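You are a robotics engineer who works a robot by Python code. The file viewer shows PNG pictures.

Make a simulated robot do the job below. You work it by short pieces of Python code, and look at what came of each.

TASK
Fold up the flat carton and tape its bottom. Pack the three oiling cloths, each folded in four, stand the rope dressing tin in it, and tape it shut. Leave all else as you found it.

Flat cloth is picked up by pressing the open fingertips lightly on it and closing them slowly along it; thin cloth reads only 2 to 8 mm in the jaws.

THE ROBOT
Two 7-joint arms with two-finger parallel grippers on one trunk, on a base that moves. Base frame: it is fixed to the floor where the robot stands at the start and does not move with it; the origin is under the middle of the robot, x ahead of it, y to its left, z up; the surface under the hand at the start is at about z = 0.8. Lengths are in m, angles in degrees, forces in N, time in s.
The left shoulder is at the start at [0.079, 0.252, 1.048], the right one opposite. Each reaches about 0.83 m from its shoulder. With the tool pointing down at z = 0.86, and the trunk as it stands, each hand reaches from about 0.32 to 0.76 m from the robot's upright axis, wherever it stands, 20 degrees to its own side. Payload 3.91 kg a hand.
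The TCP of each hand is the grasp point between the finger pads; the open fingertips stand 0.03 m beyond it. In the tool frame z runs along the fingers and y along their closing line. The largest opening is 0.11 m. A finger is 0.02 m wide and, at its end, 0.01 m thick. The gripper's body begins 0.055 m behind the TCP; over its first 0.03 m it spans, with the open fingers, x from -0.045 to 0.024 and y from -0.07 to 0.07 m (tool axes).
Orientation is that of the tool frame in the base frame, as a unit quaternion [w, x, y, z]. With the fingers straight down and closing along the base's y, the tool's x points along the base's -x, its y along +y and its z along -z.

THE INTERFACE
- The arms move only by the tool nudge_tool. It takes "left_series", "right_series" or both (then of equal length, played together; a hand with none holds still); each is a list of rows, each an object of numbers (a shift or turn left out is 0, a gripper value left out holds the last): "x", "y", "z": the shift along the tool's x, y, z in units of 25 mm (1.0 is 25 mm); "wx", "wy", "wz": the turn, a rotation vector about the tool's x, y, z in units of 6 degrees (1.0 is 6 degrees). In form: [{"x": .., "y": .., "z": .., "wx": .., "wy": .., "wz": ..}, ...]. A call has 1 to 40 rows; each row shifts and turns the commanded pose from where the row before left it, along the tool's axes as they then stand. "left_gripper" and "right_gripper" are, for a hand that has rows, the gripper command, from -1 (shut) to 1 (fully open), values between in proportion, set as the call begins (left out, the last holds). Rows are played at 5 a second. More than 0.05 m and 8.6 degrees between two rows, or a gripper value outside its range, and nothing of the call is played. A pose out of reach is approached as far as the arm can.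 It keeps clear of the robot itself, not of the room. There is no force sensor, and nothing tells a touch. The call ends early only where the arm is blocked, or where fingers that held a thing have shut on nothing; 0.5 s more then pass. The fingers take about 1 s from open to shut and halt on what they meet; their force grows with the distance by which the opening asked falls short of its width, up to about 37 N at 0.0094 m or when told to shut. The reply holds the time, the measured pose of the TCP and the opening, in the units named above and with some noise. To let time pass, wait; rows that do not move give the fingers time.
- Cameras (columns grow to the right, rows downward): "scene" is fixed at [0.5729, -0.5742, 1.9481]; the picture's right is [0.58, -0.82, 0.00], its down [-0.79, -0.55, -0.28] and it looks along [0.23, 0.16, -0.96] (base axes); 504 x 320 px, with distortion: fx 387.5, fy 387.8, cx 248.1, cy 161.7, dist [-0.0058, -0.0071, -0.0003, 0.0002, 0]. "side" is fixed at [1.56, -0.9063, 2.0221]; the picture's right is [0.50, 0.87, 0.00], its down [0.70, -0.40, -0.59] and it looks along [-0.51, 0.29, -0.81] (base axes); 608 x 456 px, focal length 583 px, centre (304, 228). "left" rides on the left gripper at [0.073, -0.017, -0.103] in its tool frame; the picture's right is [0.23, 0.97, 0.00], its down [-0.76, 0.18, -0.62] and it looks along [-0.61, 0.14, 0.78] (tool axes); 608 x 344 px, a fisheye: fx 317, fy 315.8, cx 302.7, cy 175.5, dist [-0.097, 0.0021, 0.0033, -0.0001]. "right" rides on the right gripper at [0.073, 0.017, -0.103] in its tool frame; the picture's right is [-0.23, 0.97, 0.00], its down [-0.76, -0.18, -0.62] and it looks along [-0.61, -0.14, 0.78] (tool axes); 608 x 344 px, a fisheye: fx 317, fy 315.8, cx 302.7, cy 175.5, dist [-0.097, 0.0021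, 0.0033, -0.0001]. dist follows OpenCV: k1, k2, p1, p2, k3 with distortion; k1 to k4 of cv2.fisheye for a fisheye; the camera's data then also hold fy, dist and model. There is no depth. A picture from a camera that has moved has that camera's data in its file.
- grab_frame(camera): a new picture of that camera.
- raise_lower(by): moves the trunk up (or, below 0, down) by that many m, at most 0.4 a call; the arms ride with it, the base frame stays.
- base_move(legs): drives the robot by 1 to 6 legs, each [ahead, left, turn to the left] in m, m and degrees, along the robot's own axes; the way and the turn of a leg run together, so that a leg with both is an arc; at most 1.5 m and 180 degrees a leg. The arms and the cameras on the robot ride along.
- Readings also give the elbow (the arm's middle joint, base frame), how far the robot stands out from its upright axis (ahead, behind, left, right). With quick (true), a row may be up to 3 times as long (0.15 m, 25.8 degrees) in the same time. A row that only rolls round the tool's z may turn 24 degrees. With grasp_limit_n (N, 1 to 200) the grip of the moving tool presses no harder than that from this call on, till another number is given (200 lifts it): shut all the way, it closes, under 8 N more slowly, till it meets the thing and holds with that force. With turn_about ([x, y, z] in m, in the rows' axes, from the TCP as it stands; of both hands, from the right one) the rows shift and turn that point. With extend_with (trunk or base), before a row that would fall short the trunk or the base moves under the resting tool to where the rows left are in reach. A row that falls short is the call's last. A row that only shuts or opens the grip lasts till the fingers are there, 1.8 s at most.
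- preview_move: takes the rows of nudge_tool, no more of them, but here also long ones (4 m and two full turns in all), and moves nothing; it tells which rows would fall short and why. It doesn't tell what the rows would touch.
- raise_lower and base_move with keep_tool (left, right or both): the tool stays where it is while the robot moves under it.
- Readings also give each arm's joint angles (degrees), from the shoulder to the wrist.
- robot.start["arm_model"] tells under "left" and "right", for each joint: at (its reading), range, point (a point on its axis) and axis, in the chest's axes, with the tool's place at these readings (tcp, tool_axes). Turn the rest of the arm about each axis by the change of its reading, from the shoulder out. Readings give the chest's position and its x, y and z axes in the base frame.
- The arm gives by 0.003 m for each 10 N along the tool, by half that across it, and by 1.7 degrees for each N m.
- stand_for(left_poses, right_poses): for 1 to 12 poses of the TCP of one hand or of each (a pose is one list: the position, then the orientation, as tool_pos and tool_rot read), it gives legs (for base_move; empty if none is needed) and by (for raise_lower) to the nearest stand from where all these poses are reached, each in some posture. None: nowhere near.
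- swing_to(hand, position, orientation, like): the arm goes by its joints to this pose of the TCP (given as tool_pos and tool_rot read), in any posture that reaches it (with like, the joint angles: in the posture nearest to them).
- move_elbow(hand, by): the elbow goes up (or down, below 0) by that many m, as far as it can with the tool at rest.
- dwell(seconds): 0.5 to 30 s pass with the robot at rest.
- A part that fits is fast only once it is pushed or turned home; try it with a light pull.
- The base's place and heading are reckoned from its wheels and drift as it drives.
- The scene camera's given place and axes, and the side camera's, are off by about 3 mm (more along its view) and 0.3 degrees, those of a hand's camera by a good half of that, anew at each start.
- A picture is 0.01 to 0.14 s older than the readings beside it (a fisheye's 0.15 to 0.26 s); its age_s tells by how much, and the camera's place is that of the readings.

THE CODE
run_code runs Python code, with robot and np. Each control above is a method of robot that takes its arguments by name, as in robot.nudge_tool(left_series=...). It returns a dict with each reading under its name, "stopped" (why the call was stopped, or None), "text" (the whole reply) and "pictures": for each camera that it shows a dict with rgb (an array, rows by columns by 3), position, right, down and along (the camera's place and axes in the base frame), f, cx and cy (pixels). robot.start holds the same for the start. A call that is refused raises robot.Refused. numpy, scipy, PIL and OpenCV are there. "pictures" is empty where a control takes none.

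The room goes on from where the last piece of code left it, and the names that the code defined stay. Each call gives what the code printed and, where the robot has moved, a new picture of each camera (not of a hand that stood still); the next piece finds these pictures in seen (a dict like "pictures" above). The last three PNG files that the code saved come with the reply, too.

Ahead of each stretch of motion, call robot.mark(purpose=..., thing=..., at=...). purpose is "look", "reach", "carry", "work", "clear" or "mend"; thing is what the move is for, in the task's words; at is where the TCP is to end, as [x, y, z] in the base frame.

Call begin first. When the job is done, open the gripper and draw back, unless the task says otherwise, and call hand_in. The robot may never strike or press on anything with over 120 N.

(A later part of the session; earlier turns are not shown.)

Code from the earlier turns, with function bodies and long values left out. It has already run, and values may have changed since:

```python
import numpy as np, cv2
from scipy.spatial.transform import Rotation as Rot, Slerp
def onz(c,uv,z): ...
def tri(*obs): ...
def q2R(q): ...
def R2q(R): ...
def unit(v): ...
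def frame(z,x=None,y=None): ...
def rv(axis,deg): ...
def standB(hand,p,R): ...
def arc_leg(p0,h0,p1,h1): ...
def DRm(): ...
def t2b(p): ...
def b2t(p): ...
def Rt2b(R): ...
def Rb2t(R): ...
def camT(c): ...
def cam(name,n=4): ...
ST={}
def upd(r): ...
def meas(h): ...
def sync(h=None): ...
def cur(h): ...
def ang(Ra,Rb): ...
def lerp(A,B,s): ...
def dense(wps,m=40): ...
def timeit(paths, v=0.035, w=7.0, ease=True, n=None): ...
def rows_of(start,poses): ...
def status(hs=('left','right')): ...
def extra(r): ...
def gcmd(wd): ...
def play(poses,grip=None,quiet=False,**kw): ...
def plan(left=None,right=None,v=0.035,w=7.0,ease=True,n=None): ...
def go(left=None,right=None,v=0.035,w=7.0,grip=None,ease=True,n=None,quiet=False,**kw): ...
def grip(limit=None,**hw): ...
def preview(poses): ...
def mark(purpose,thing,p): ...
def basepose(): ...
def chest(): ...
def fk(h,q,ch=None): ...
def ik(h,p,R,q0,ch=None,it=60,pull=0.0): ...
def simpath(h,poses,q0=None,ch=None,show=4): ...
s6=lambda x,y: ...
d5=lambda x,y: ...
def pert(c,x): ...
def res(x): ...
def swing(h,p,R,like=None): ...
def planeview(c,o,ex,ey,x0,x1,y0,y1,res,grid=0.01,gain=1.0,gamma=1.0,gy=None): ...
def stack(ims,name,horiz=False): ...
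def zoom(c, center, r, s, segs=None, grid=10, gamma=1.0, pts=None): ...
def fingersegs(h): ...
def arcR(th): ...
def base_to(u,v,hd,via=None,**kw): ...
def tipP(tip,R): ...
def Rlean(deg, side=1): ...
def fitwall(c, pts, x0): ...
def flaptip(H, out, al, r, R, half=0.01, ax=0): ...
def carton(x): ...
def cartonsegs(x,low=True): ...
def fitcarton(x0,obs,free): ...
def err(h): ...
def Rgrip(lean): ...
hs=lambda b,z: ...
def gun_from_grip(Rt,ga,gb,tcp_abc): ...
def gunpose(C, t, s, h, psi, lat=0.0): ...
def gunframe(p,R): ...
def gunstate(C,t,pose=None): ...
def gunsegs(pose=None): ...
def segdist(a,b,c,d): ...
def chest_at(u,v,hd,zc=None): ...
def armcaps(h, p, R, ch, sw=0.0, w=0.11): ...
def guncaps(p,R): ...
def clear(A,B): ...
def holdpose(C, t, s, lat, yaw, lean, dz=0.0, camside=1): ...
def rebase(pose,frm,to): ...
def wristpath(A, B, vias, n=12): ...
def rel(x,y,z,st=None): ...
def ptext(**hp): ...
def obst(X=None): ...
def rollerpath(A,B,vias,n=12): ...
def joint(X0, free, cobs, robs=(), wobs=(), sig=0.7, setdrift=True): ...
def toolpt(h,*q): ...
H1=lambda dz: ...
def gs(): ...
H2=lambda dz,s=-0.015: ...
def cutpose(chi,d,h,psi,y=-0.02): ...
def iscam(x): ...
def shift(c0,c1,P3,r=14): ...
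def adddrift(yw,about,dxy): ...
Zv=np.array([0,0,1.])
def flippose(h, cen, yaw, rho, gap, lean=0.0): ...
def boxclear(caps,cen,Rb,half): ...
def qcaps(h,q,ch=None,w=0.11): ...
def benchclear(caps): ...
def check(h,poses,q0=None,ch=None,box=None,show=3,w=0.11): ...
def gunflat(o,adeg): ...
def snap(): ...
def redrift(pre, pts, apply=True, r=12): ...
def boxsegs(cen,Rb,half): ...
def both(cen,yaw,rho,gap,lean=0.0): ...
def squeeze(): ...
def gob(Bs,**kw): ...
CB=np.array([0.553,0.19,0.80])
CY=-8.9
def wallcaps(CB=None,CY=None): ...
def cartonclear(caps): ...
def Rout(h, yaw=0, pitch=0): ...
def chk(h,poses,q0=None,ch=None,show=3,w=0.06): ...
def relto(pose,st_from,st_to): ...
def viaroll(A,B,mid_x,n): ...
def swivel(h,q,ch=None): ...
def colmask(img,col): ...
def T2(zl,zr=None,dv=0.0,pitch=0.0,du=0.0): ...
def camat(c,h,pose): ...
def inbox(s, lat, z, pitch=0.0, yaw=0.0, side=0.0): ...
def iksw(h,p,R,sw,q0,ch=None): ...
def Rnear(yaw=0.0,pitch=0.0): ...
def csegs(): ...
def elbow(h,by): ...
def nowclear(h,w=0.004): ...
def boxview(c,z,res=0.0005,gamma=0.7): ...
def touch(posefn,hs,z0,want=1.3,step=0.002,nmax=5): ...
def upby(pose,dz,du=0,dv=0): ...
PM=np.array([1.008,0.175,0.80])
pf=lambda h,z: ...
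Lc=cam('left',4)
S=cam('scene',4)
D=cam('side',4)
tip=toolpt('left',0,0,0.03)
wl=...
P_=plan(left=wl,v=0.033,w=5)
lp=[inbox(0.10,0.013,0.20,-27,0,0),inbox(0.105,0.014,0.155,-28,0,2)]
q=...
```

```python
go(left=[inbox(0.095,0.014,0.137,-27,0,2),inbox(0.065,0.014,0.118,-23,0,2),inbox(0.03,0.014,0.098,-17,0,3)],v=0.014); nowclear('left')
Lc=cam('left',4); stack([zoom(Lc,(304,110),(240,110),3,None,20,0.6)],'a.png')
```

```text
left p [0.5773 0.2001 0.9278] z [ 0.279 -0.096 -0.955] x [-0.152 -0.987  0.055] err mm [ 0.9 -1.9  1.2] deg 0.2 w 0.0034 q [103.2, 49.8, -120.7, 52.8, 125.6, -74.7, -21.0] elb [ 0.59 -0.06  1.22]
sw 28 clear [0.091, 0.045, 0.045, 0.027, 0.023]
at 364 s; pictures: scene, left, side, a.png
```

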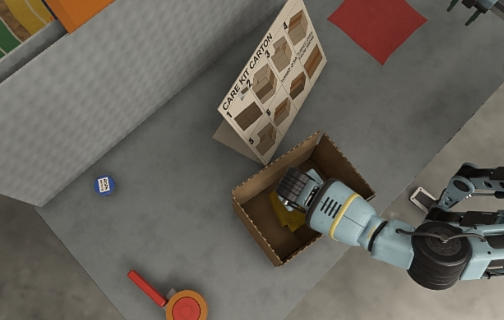

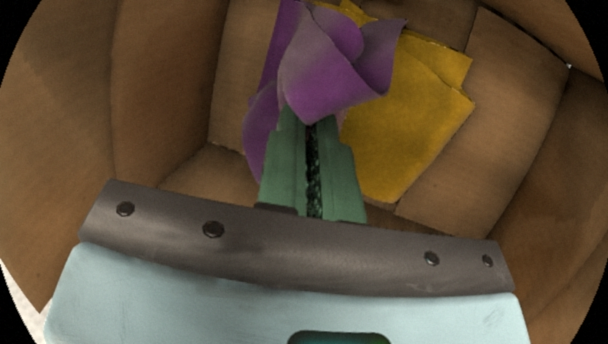

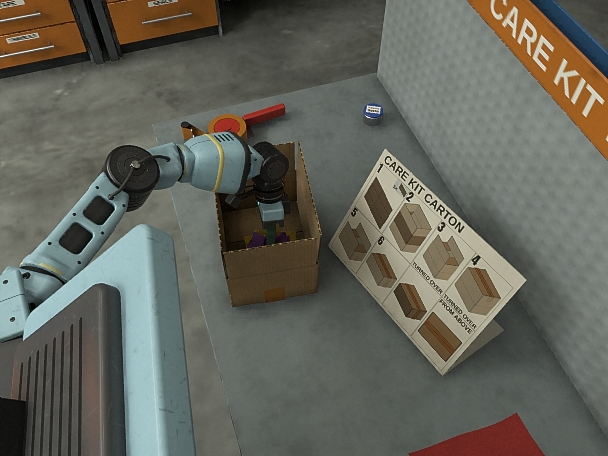

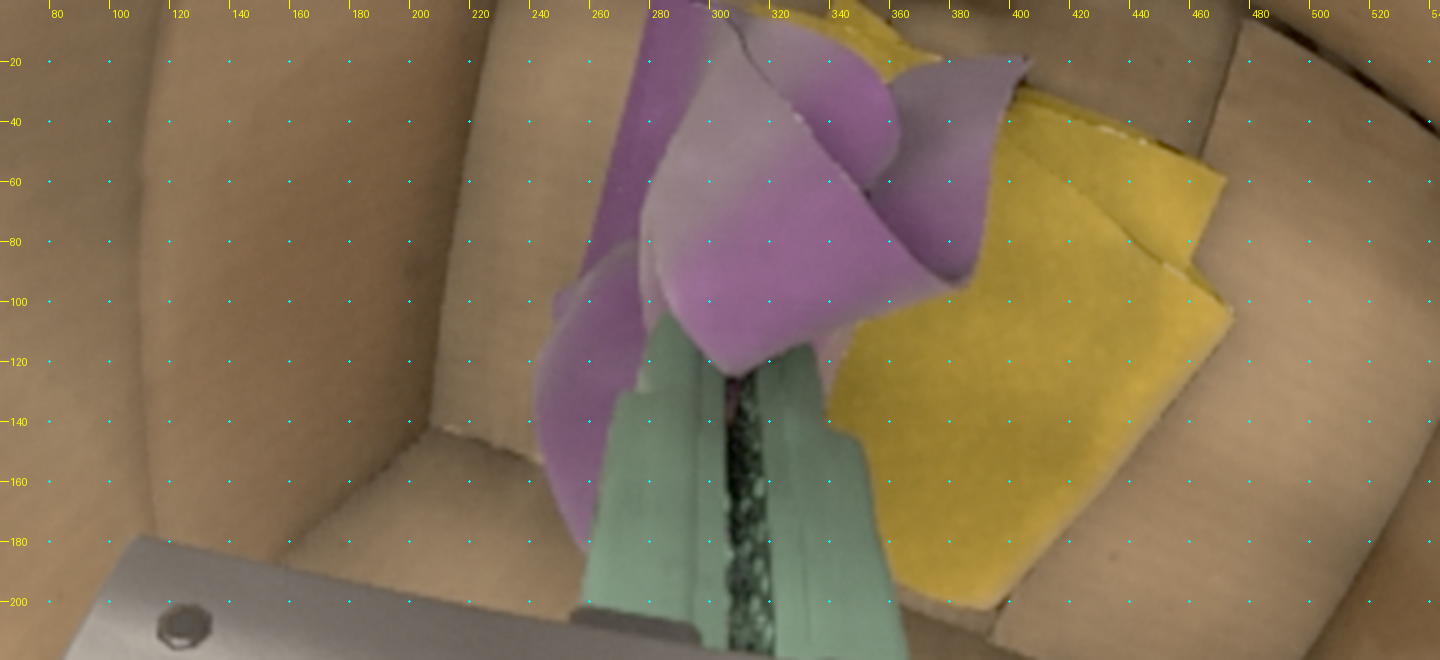

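```python
go(left=[inbox(0.002,0.014,0.08,-13,0,3),inbox(-0.02,0.014,0.06,-9,0,3)],v=0.012); nowclear('left')
Lc=cam('left',4); stack([zoom(Lc,(304,110),(240,110),3,None,20,0.6)],'a.png')
```

```text
left p [0.5314 0.2078 0.8916] z [ 0.144 -0.069 -0.987] x [-0.151 -0.987  0.047] err mm [ 0.4 -1.4  2. ] deg 0.4 w 0.0034 q [97.9, 45.4, -122.5, 41.1, 123.8, -70.6, -26.8] elb [ 0.61 -0.04  1.2 ]
sw 33 clear [0.063, 0.02, 0.027, 0.01, 0.023]
at 366 s; pictures: scene, left, side, a.png
```

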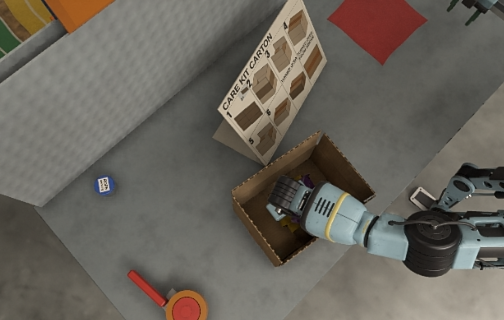

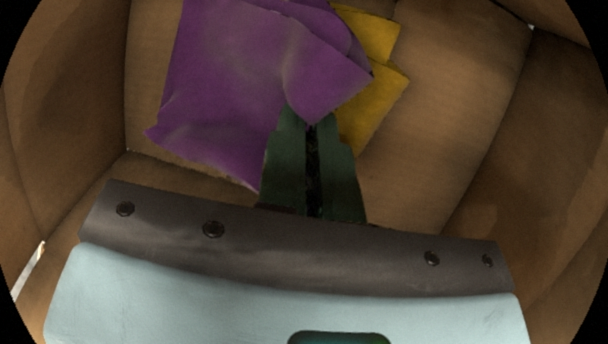

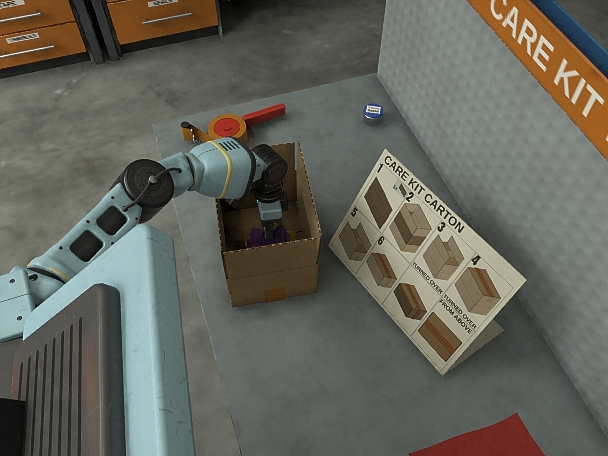

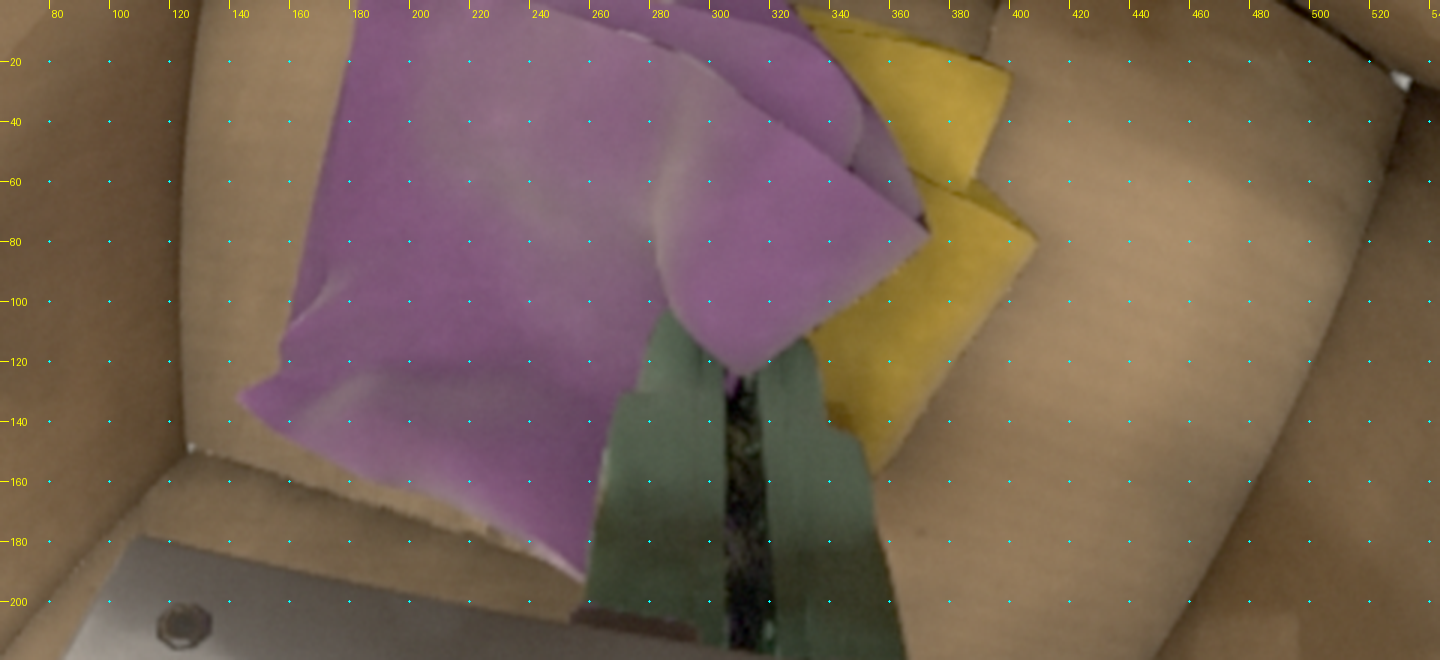

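```python
mark('clear','oiling cloth (purple)',inbox(0.0,0.012,0.27)[0])
play({'left':[cur('left')]*2},{'left':0.03},quiet=True,grasp_limit_n=200)
go(left=[inbox(-0.024,0.014,0.11,-6,0,3),inbox(-0.01,0.006,0.19,0,0,0),inbox(0.02,-0.02,0.275,0,0,-3)],v=0.03); nowclear('left')
Lc=cam('left',4); S=cam('scene',4); D=cam('side',4)
stack([boxview(Lc,0.028,gamma=0.6),boxview(S,0.028,gamma=0.55)],'a.png',True)
```

```text
left p [0.5704 0.1642 1.1062] z [ 0.002  0.054 -0.999] x [-0.151 -0.987 -0.054] err mm [ 1.  -1.4  1.2] deg 0.4 w 0.0304 q [131.6, 66.0, -119.2, 85.7, 101.0, -85.1, 1.8] elb [ 0.54 -0.15  1.3 ]
sw 9 clear [0.232, 0.192, 0.208, 0.129, 0.152]
at 369 s; pictures: scene, left, side, a.png
```

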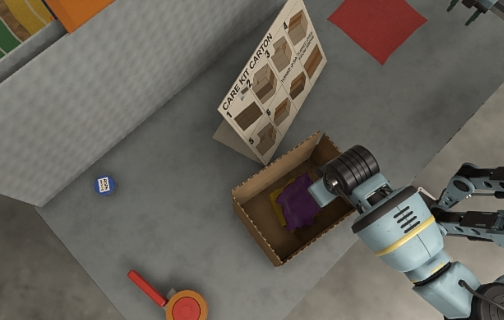

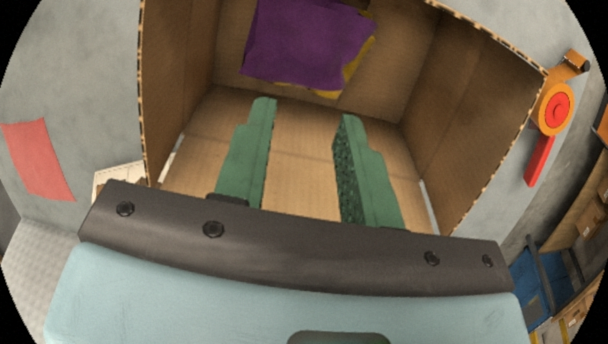

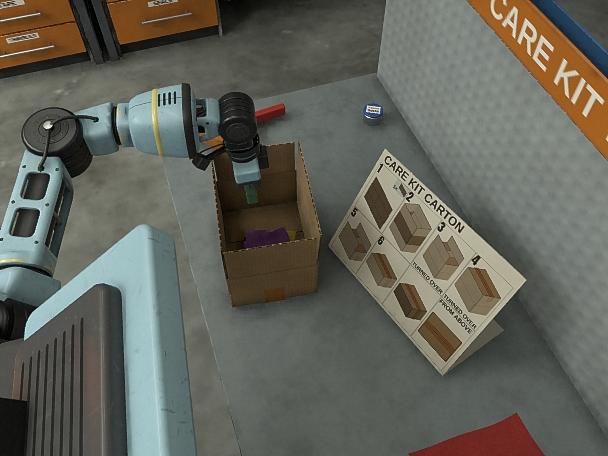

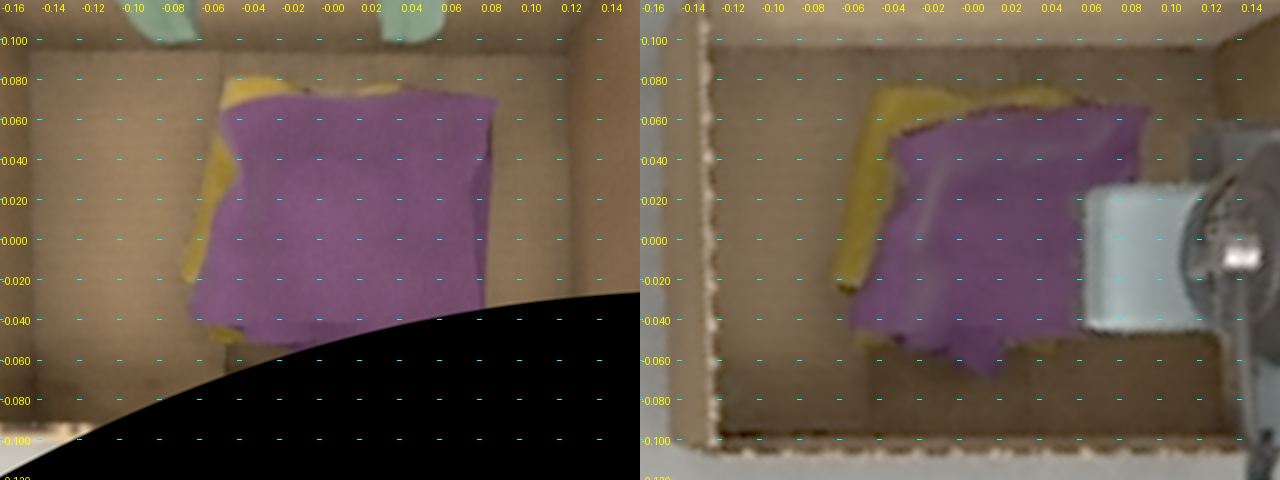

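```python
S=cam('scene',24); D=cam('side',24)
Pz=CB+rv(Zv,CY)@[0.01,-0.01,0.025]
def zm(c,P3,r,s,gain,gamma=0.8):
    c=dict(c); c['rgb']=np.asarray(c['rgb'],float)*gain; return zoom(c,P3,r,s,None,10,gamma)
stack([zm(S,Pz,34,12,2.2),zm(D,Pz+[-0.03,0,0],34,12,2.2)],'a.png',True)
```

```text
at 369 s; pictures: a.png
```

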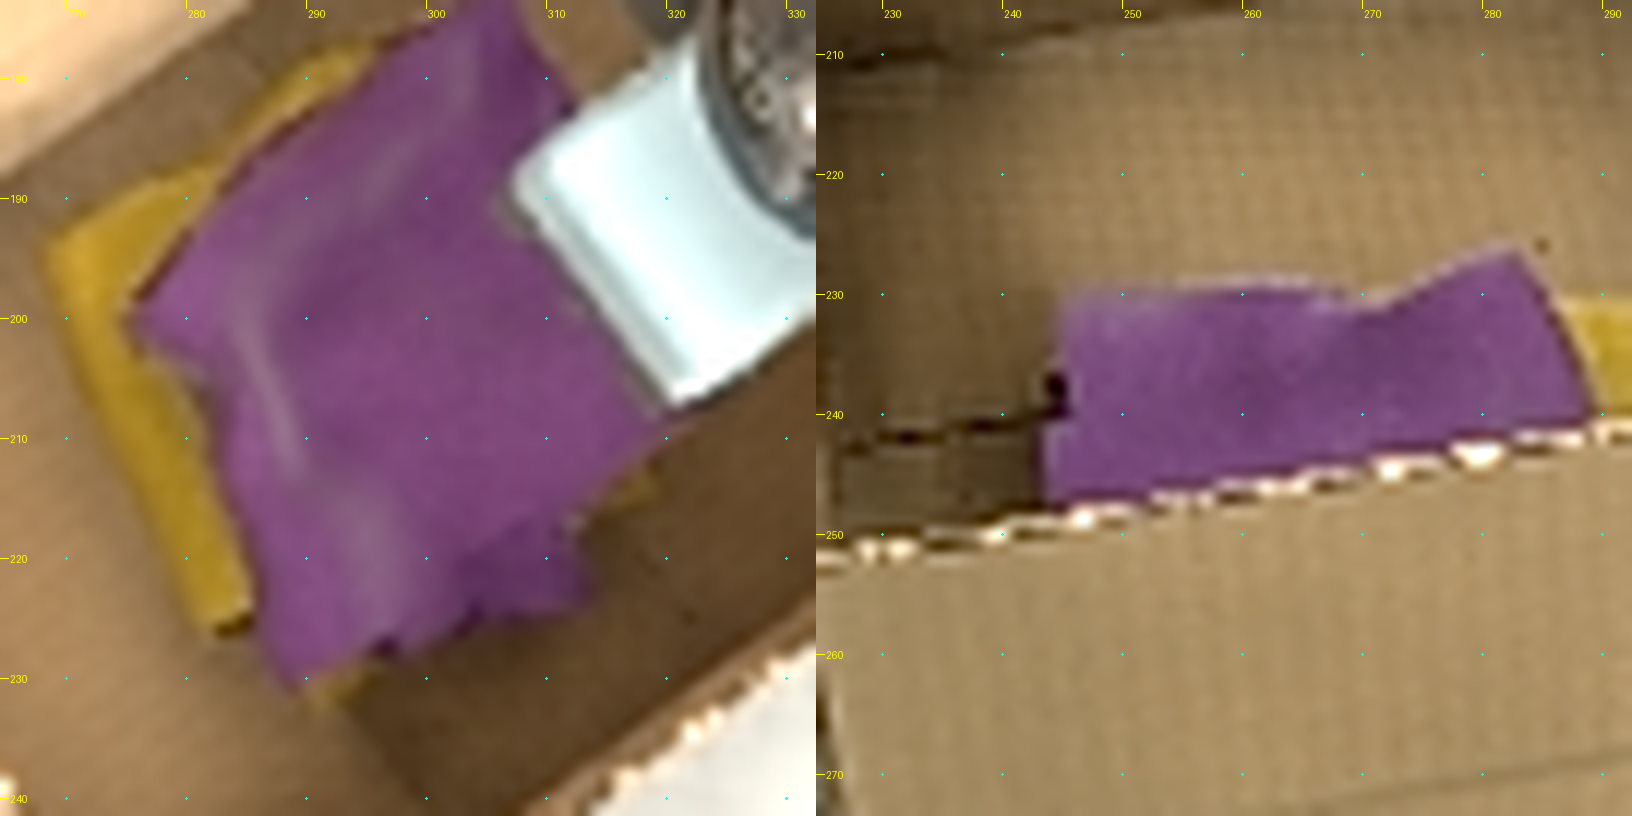

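```python
def inb(X3): return ((np.asarray(X3)-CB)@rv(Zv,CY)).round(3)
for a,b in(((288.7,231),(245,230)),((274.7,200),(283,226))):
    X3,r=tri((S,a),(D,b)); print(inb(X3),round(r,4))
print(inb(onz(S,(314,222),0.815)),inb(onz(S,(306,171),0.82)))
stack([zm(Lc,(310,60),(90,60),8,1.5)],'a.png')
print(inb(tri((S,(274.7,200)),(Lc,(345,88)))[0]),inb(tri((S,(288.7,231)),(Lc,(376,23)))[0]))
```

```text
[-0.055 -0.045  0.03 ] 0.001
[-0.038  0.049  0.048] 0.0002
[ 0.023 -0.065  0.015] [0.096 0.07  0.02 ]
[-0.042  0.046  0.069] [-0.058 -0.044  0.052]
at 369 s; pictures: a.png
```

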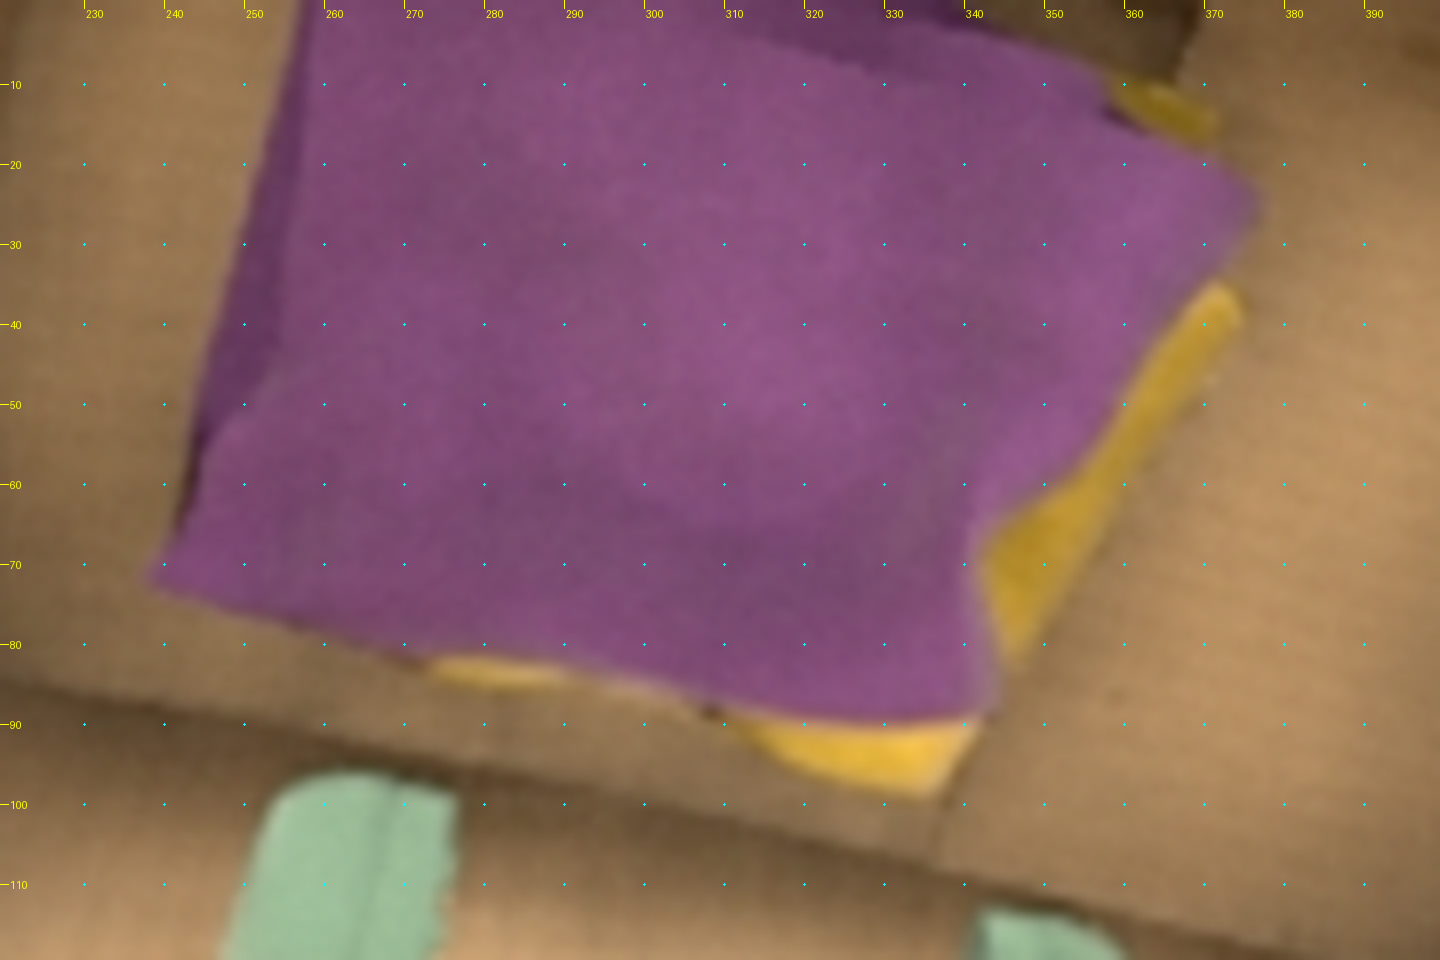

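```python
q0=np.array(ST['left_joint angles'])
def report(h,pose,sws,q0,ch=None,w=0.05):
    for sw in sws:
        q,e,s_=iksw(h,*pose,sw,q0,ch); cp=qcaps(h,q,ch,w)
        print('   ',sw,q.round(0),round(e,2),round(s_),cp[0][1].round(2),[float(round(x,3)) for x in np.array([boxclear(cp,*b) for b in wallcaps()]).min(0)[1:6]])
def inbox2(s,lat,z,pitch=0.0,side=0.0,yaw=-90):
    Rb=rv(Zv,CY); R=Rb@rv([1,0,0],-side)@rv([0,1,0],pitch)@rv(Zv,yaw)@frame(-Zv,x=[0,-1,0])
    return tipP(CB+Rb@np.array([s,lat,z]),R)
for st in (None,(1.0,-0.22,95),(0.9,-0.2,92),(0.8,-0.2,90)):
    ch=None if st is None else chest_at(*st); print(st)
    for a in((0.085,0.012,0.012,-3,3),(0.025,0.012,0.03,0,3)):
        print(' ',a); report('left',inbox2(*a),(25,45),q0+[0,0,0,0,0,0,-80],ch)
```

```text
None
  (0.085, 0.012, 0.012, -3, 3)
    25 [  95.   49. -116.   70.  100.  -61.  -86.] 0.0 25 [ 0.59 -0.06  1.19] [0.043, -0.014, 0.007, -0.012, 0.056]
    45 [ 107.   42. -142.   70.  119.  -50.  -91.] 0.0 45 [ 0.61 -0.03  1.23] [0.063, 0.006, 0.007, -0.012, 0.056]
  (0.025, 0.012, 0.03, 0, 3)
    25 [  96.   50. -115.   62.  101.  -64.  -94.] 0.0 25 [ 0.59 -0.06  1.19] [0.052, -0.002, 0.017, -0.012, 0.056]
    45 [ 107.   44. -141.   62.  120.  -54.  -99.] 0.0 45 [ 0.61 -0.04  1.23] [0.07, 0.015, 0.017, -0.012, 0.056]
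(1.0, -0.22, 95)
  (0.085, 0.012, 0.012, -3, 3)
    25 [ 100.   50. -122.   94.   90.  -56.  -61.] 0.0 25 [ 0.49 -0.01  1.21] [0.048, -0.002, 0.007, -0.012, 0.056]
    45 [ 113.   42. -144.   94.  103.  -43.  -63.] 0.03 42 [0.52 0.02 1.26] [0.076, 0.021, 0.007, -0.012, 0.056]
  (0.025, 0.012, 0.03, 0, 3)
    25 [ 102.   54. -122.   90.   91.  -60.  -68.] 0.0 25 [ 0.47 -0.03  1.22] [0.062, 0.008, 0.017, -0.012, 0.056]
    45 [ 115.   47. -144.   90.  103.  -48.  -70.] 0.04 41 [0.5  0.   1.26] [0.087, 0.029, 0.017, -0.012, 0.056]
(0.9, -0.2, 92)
  (0.085, 0.012, 0.012, -3, 3)
    25 [ 102.   44. -126.  105.   83.  -54.  -39.] 0.0 25 [0.42 0.06 1.21] [0.051, 0.012, 0.007, -0.012, 0.056]
    45 [ 113.   36. -144.  105.   92.  -41.  -38.] 0.03 41 [0.46 0.09 1.26] [0.085, 0.035, 0.007, -0.012, 0.056]
  (0.025, 0.012, 0.03, 0, 3)
    25 [ 105.   51. -126.  104.   84.  -58.  -47.] 0.0 25 [0.4  0.04 1.22] [0.064, 0.019, 0.017, -0.012, 0.056]
    45 [ 116.   43. -144.  104.   92.  -46.  -46.] 0.05 40 [0.42 0.06 1.27] [0.093, 0.04, 0.017, -0.012, 0.056]
(0.8, -0.2, 90)
  (0.085, 0.012, 0.012, -3, 3)
    25 [ 102.   32. -126.  105.   83.  -53.  -24.] 0.0 25 [0.39 0.12 1.21] [0.061, 0.027, 0.007, -0.012, 0.056]
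    45 [ 114.   21. -144.  105.   93.  -37.  -23.] 0.0 44 [0.44 0.14 1.27] [0.1, 0.05, 0.007, -0.012, 0.056]
  (0.025, 0.012, 0.03, 0, 3)
    25 [ 105.   40. -126.  107.   83.  -58.  -30.] 0.0 25 [0.35 0.1  1.23] [0.069, 0.031, 0.017, -0.012, 0.056]
    45 [ 116.   30. -144.  107.   92.  -43.  -30.] 0.02 42 [0.4  0.12 1.28] [0.105, 0.054, 0.017, -0.012, 0.056]
at 369 s; pictures: none, as the robot has not moved
```

```python
mark('mend','oiling cloth (purple): even out the fold',inbox2(0.083,0.004,0.012,-3,3)[0])
pre=snap(); Lpre=cam('left',4)
base_to(0.92,-0.215,92,keep_tool='left')
p0,R0=pre['pose']['left']; p1,R1=meas('left')
yw=np.degrees(Rot.from_matrix(R0@R1.T).as_rotvec()[2]); print('told change',(p1-p0)*1000,yw)
Lc=cam('left',4)
stack([zoom(Lpre,(304,110),(300,110),2,csegs(),50,0.7),zoom(Lc,(304,110),(300,110),2,csegs(),50,0.7)],'a.png')
```

```text
base (array([ 0.9255, -0.2157]), np.float64(92.22487374005374)) [0.55, 0.28, 0.62, 0.55]
left p [0.5747 0.1661 1.1058] z [ 0.008  0.051 -0.999] x [-0.157 -0.986 -0.052] err mm [0. 0. 0.] deg 0.0 w 0.0304 q [135.9, 67.4, -118.3, 119.3, 100.1, -84.0, 37.3] elb [ 0.37 -0.08  1.31]
right p [1.1878 0.285  0.95  ] z [-0.002  0.002 -1.   ] x [ 0.998 -0.065 -0.002] err mm [0. 0. 0.] deg 0.0 w 0.06 q [86.8, 48.8, -84.2, 95.3, 78.9, -84.6, -37.5] elb [1.4  0.06 1.17]
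told change [ 4.3346  1.9522 -0.4   ] 0.3288225582292051
at 374 s; pictures: scene, right, left, side, a.png
```

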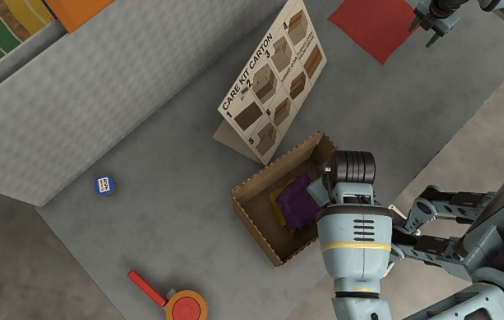

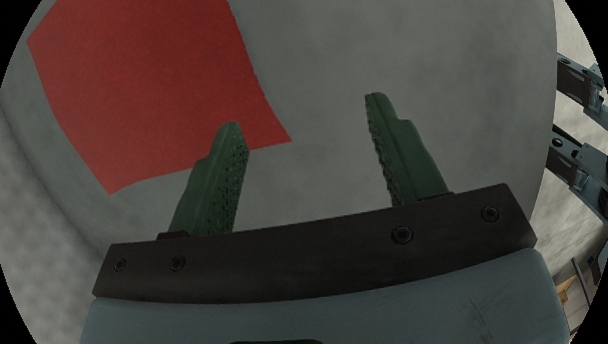

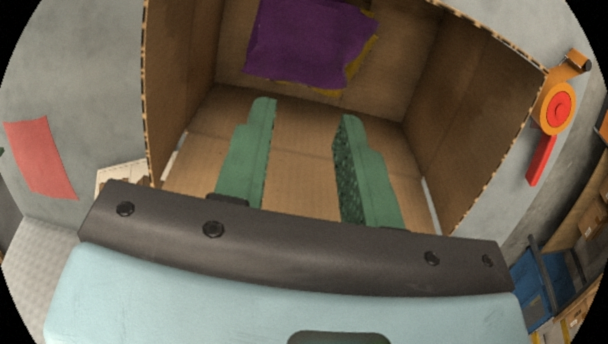

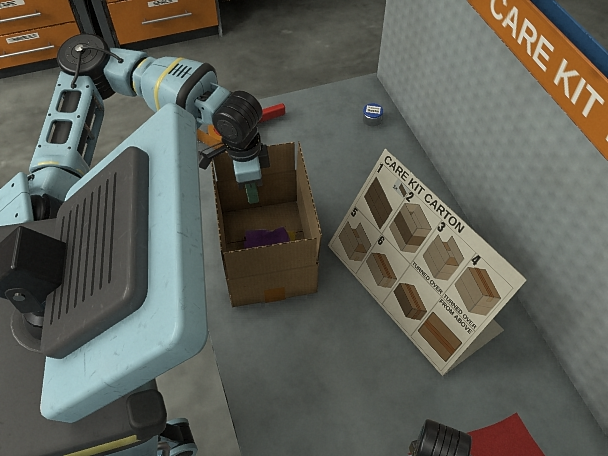

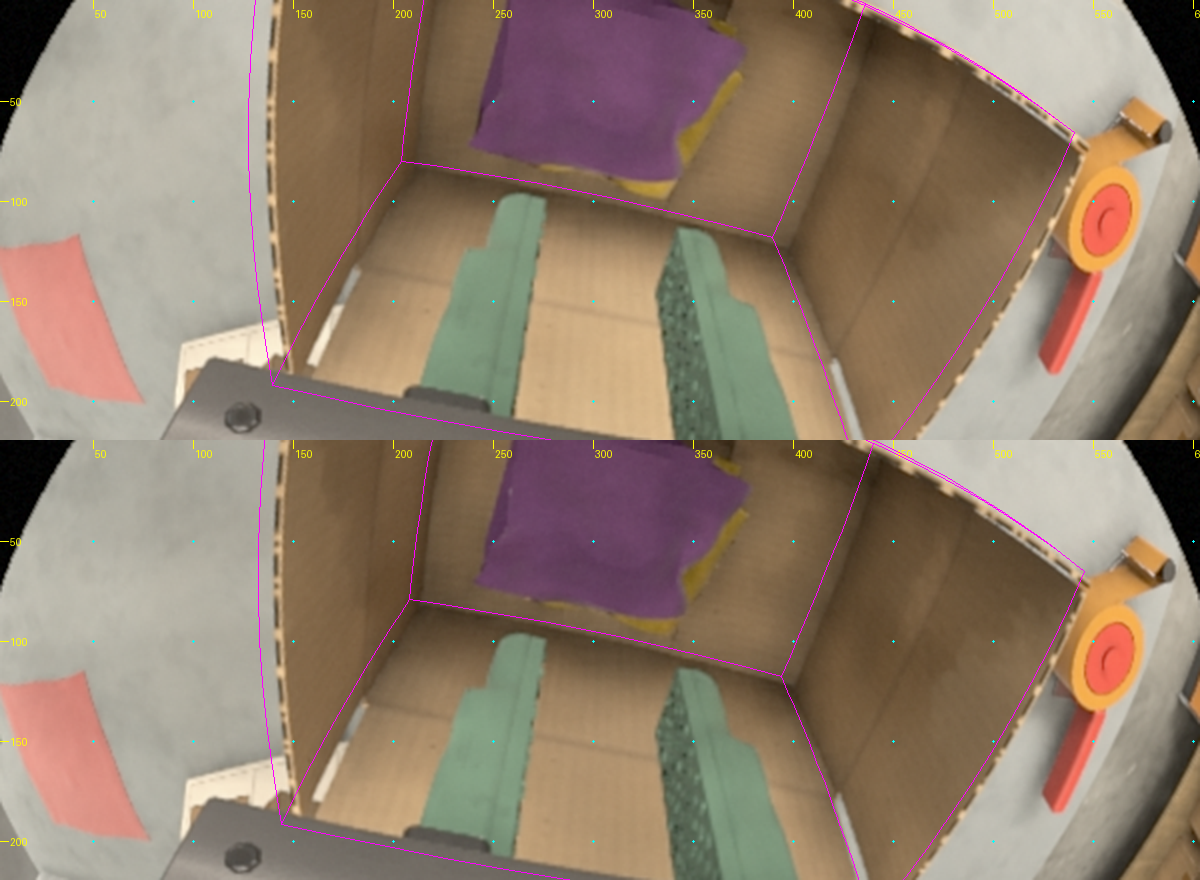

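```python
adddrift(0,(0.55,0.19),(0.004,-0.0006))
P_=plan(left=[inbox2(0.05,-0.005,0.25,-2,0,-55),inbox2(0.07,0.0,0.20,-3,1,-90)],w=8); preview(P_)
play(P_,{'left':0.05}); nowclear('left',0.05)
elbow('left',0.10)
go(left=[inbox2(0.078,0.002,0.115,-3,2)],v=0.025); nowclear('left',0.05)
Lc=cam('left',6); S=cam('scene',4)
stack([boxview(Lc,0.018,gamma=0.55)],'a.png',True)
stack([zoom(Lc,(304,172),(304,172),2,csegs(),50,0.6)],'b.png')
```

```text
every row is in reach
left p [0.6207 0.1793 1.0305] z [ 0.052 -0.022 -0.998] x [-0.987  0.154 -0.055] err mm [ 0.  -0.7  0.5] deg 0.3 w 0.0505 q [121.7, 59.6, -116.8, 115.6, 97.2, -75.3, -48.7] elb [ 0.4  -0.03  1.29]
sw 14 clear [0.173, 0.137, 0.145, 0.048, 0.106]
NOTE None ['left hand out of reach, approached as far as the arm can: row 1']
elbow [ 0.429 -0.019  1.367] sw 33 [142.6, 49.2, -144.9, 115.9, 108.1, -58.9, -52.3]
left p [0.6289 0.1805 0.9458] z [ 0.046 -0.042 -0.998] x [-0.987  0.152 -0.052] err mm [-0.1 -0.6  0.9] deg 0.1 w 0.0505 q [121.7, 51.2, -133.2, 112.1, 94.9, -58.9, -47.1] elb [0.42 0.01 1.29]
sw 27 clear [0.138, 0.087, 0.066, 0.001, 0.066]
at 379 s; pictures: scene, left, side, a.png, b.png
```

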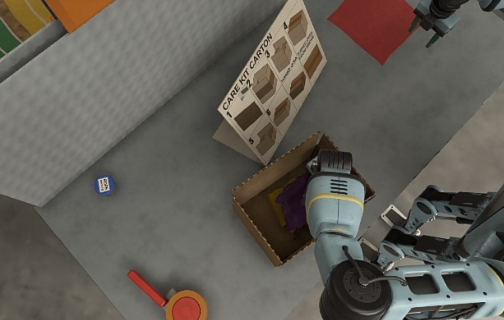

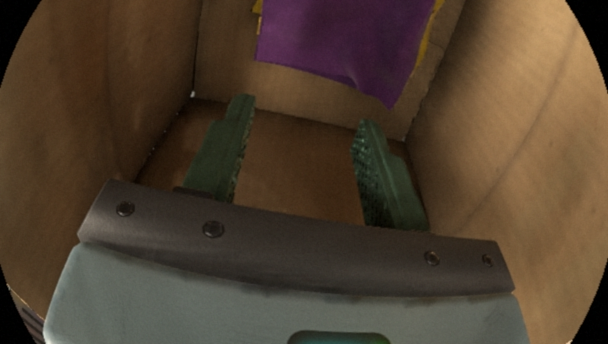

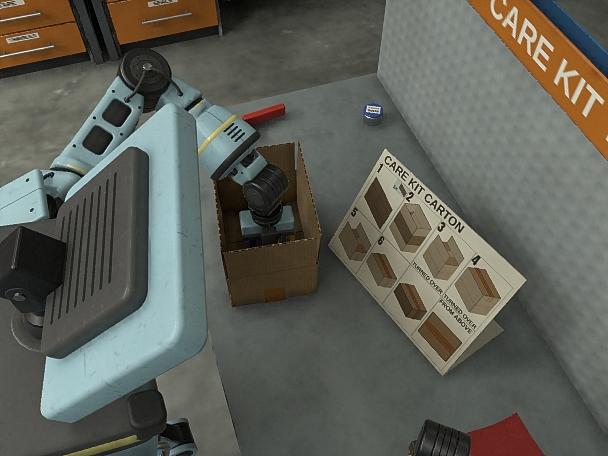

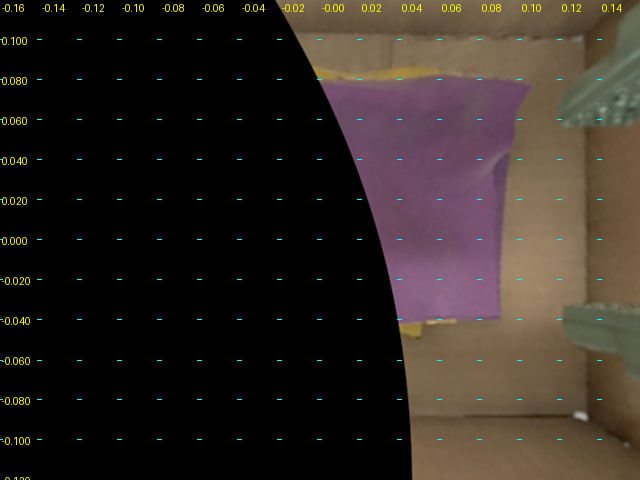

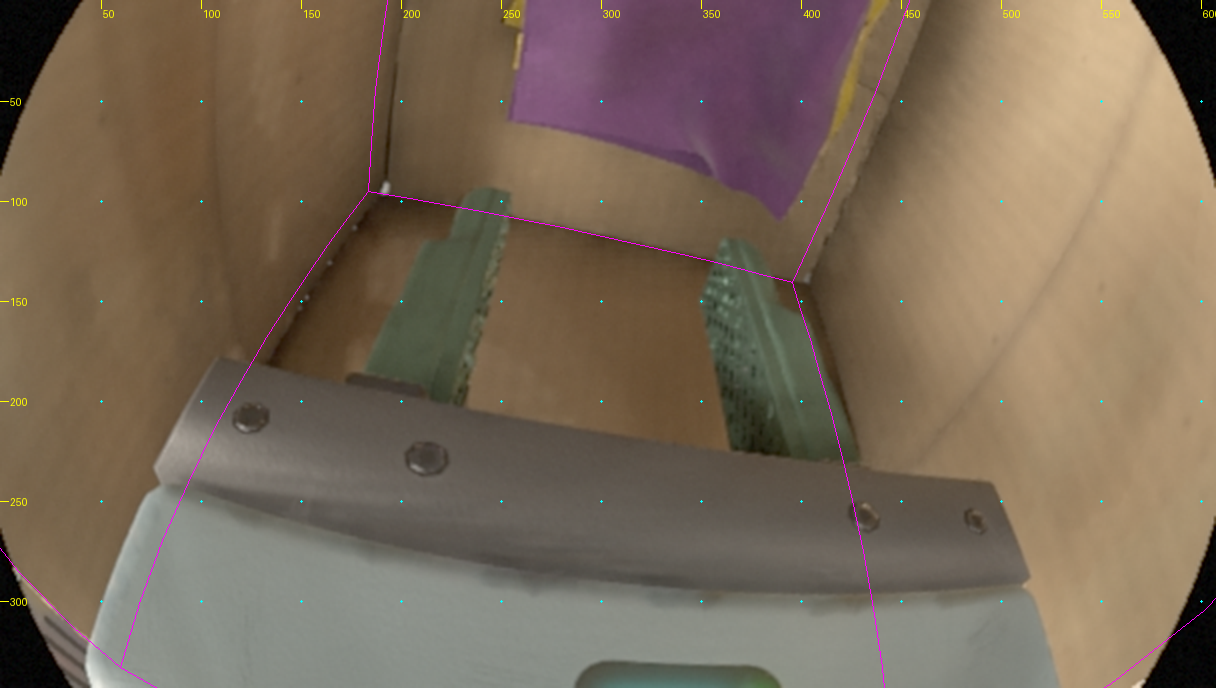

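```python
pf=lambda h,z:inbox2(0.088,0.017,z,-4,0)
go(left=[pf('left',0.05),pf('left',0.017)],v=0.02,quiet=True); nowclear('left',0.05); print(err('left'))
e0=err('left')[2]
zc=touch(pf,('left',),{'left':0.017},want=2.2)
Lc0=cam('left',4)
stack([zoom(Lc0,(304,110),(240,110),3,None,20,0.55)],'a.png')
```

```text
sw 23 clear [0.05, 0.005, 0.008, -0.011, 0.059]
[-0.4081  0.0962  0.8731]
{'left': (np.float64(0.0157), np.float64(0.9))}
{'left': (np.float64(0.0144), np.float64(1.1))}
{'left': (np.float64(0.0133), np.float64(1.8))}
at 383 s; pictures: scene, left, side, a.png
```

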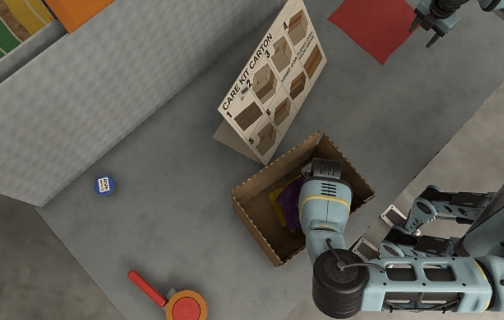

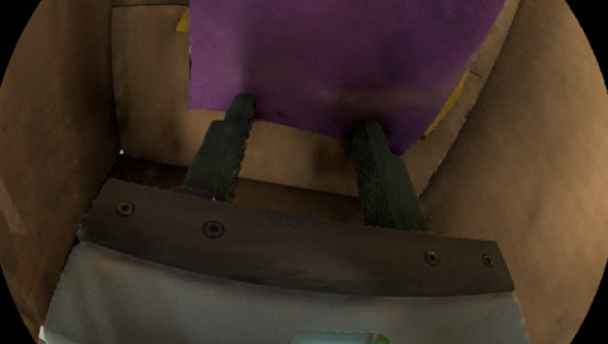

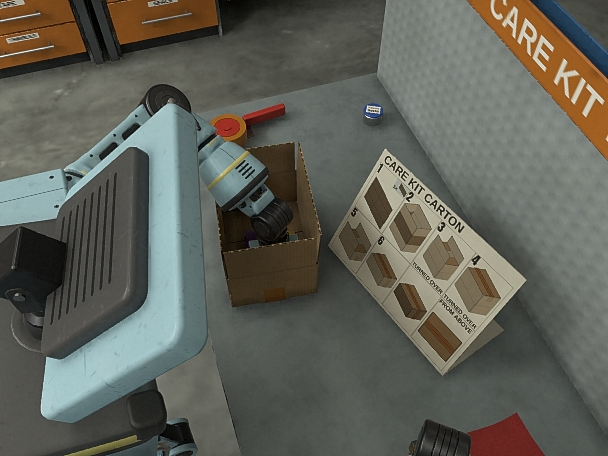

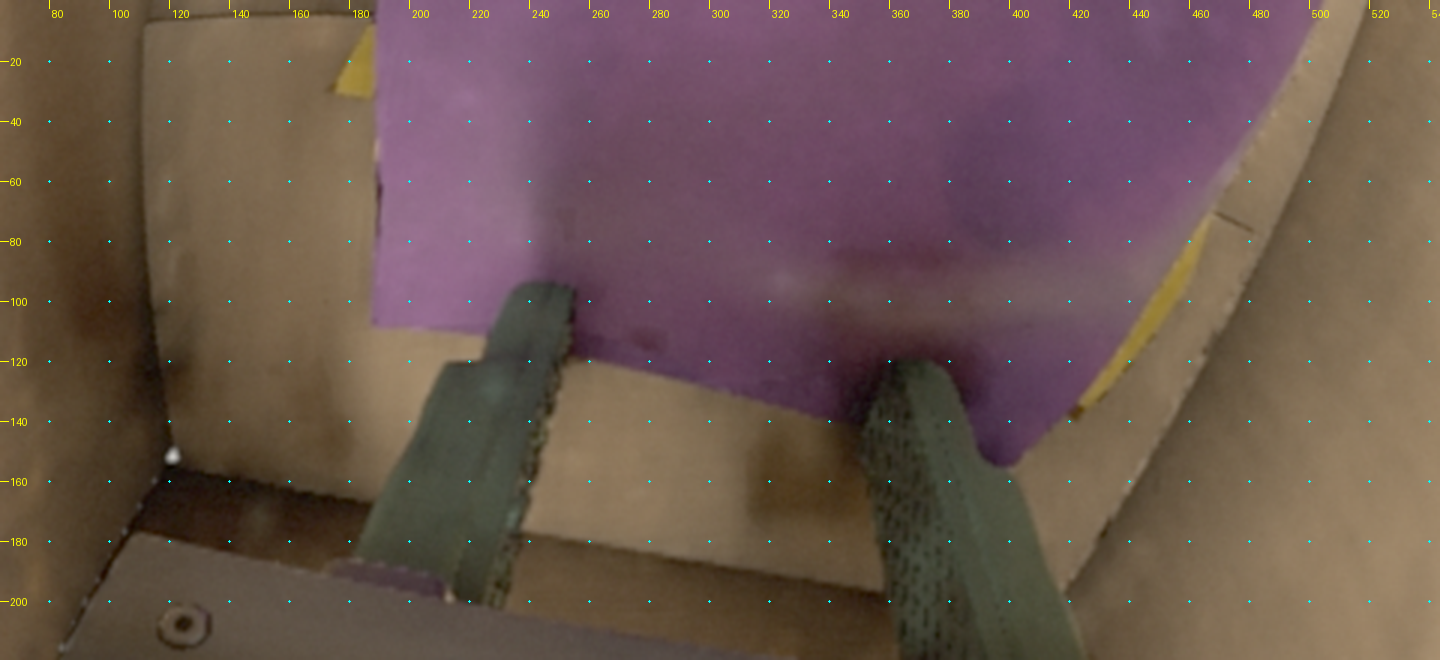

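```python
go(left=[inbox2(0.088,0.017,0.0123,-4,0),inbox2(0.093,0.017,0.0125,-6,0)],v=0.003,quiet=True); print(err('left'))
grip(7.5,left=0.0)
Lc=cam('left',4)
stack([zoom(Lc,(304,110),(240,110),3,None,20,0.55)],'a.png')
```

```text
[-0.6325 -0.0867  1.7643]
left p [0.6445 0.1921 0.8441] z [ 0.104 -0.017 -0.994] x [-0.982  0.154 -0.105] err mm [ 0.1 -0.8  1.8] deg 0.1 w 0.0027 q [99.2, 49.0, -121.8, 102.0, 84.3, -52.6, -47.3] elb [0.43 0.03 1.21]
at 387 s; pictures: scene, left, side, a.png
```

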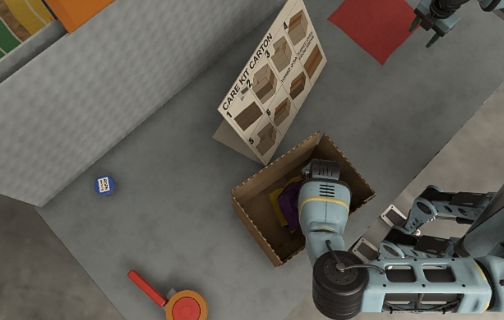

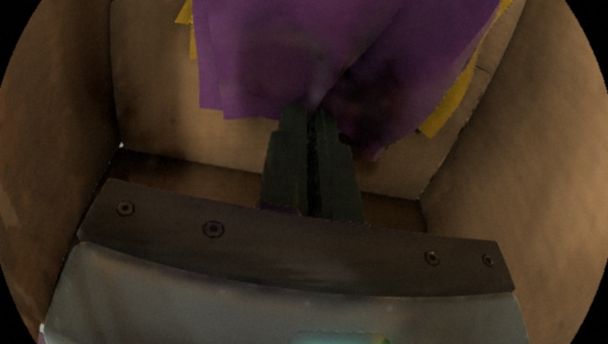

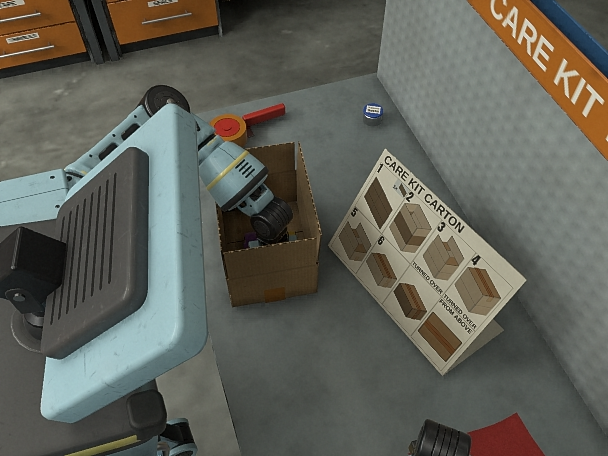

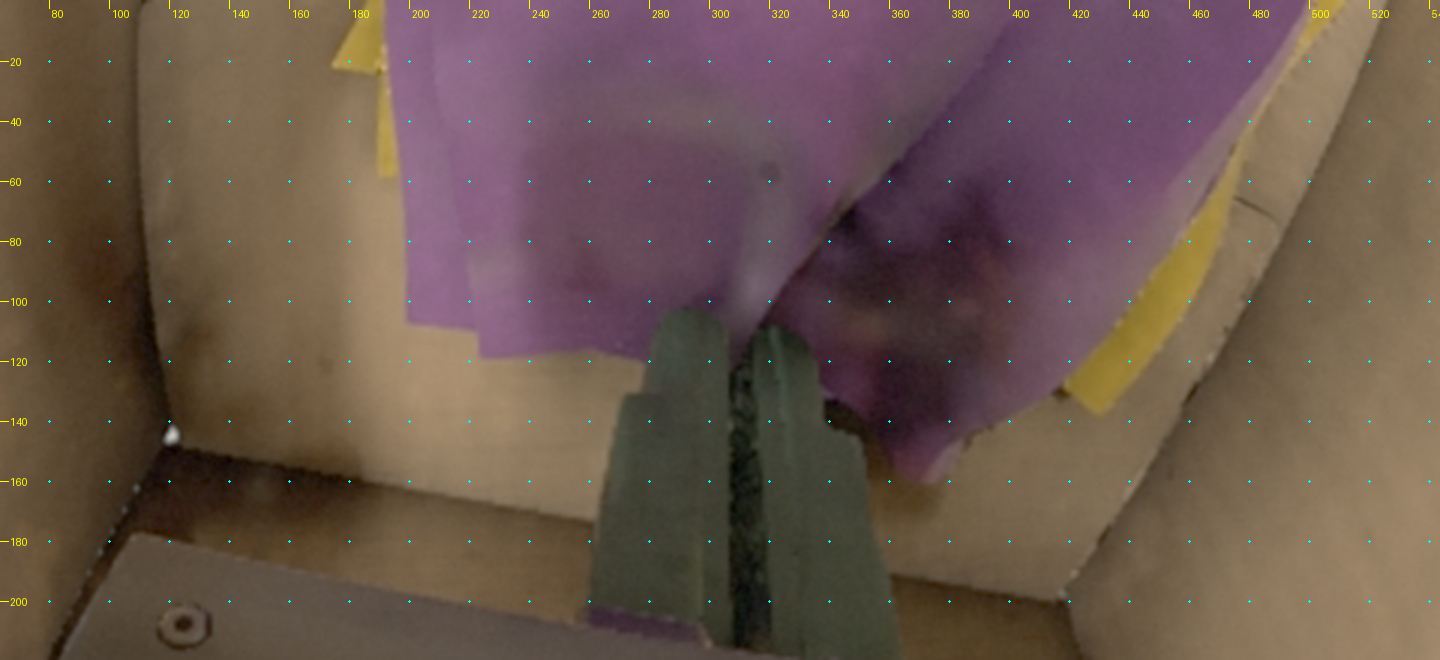

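```python
go(left=[inbox2(0.086,0.017,0.04,-5,0)],v=0.01)
Lc=cam('left',6)
stack([zoom(Lc,(304,110),(240,110),3,None,20,0.55)],'a.png')
```

```text
left p [0.6376 0.1941 0.8703] z [ 0.092 -0.016 -0.996] x [-0.983  0.156 -0.093] err mm [-0.4  0.2  0.4] deg 0.4 w 0.0027 q [102.8, 50.7, -122.2, 104.2, 85.7, -55.2, -47.7] elb [0.43 0.02 1.22]
at 388 s; pictures: scene, left, side, a.png
```

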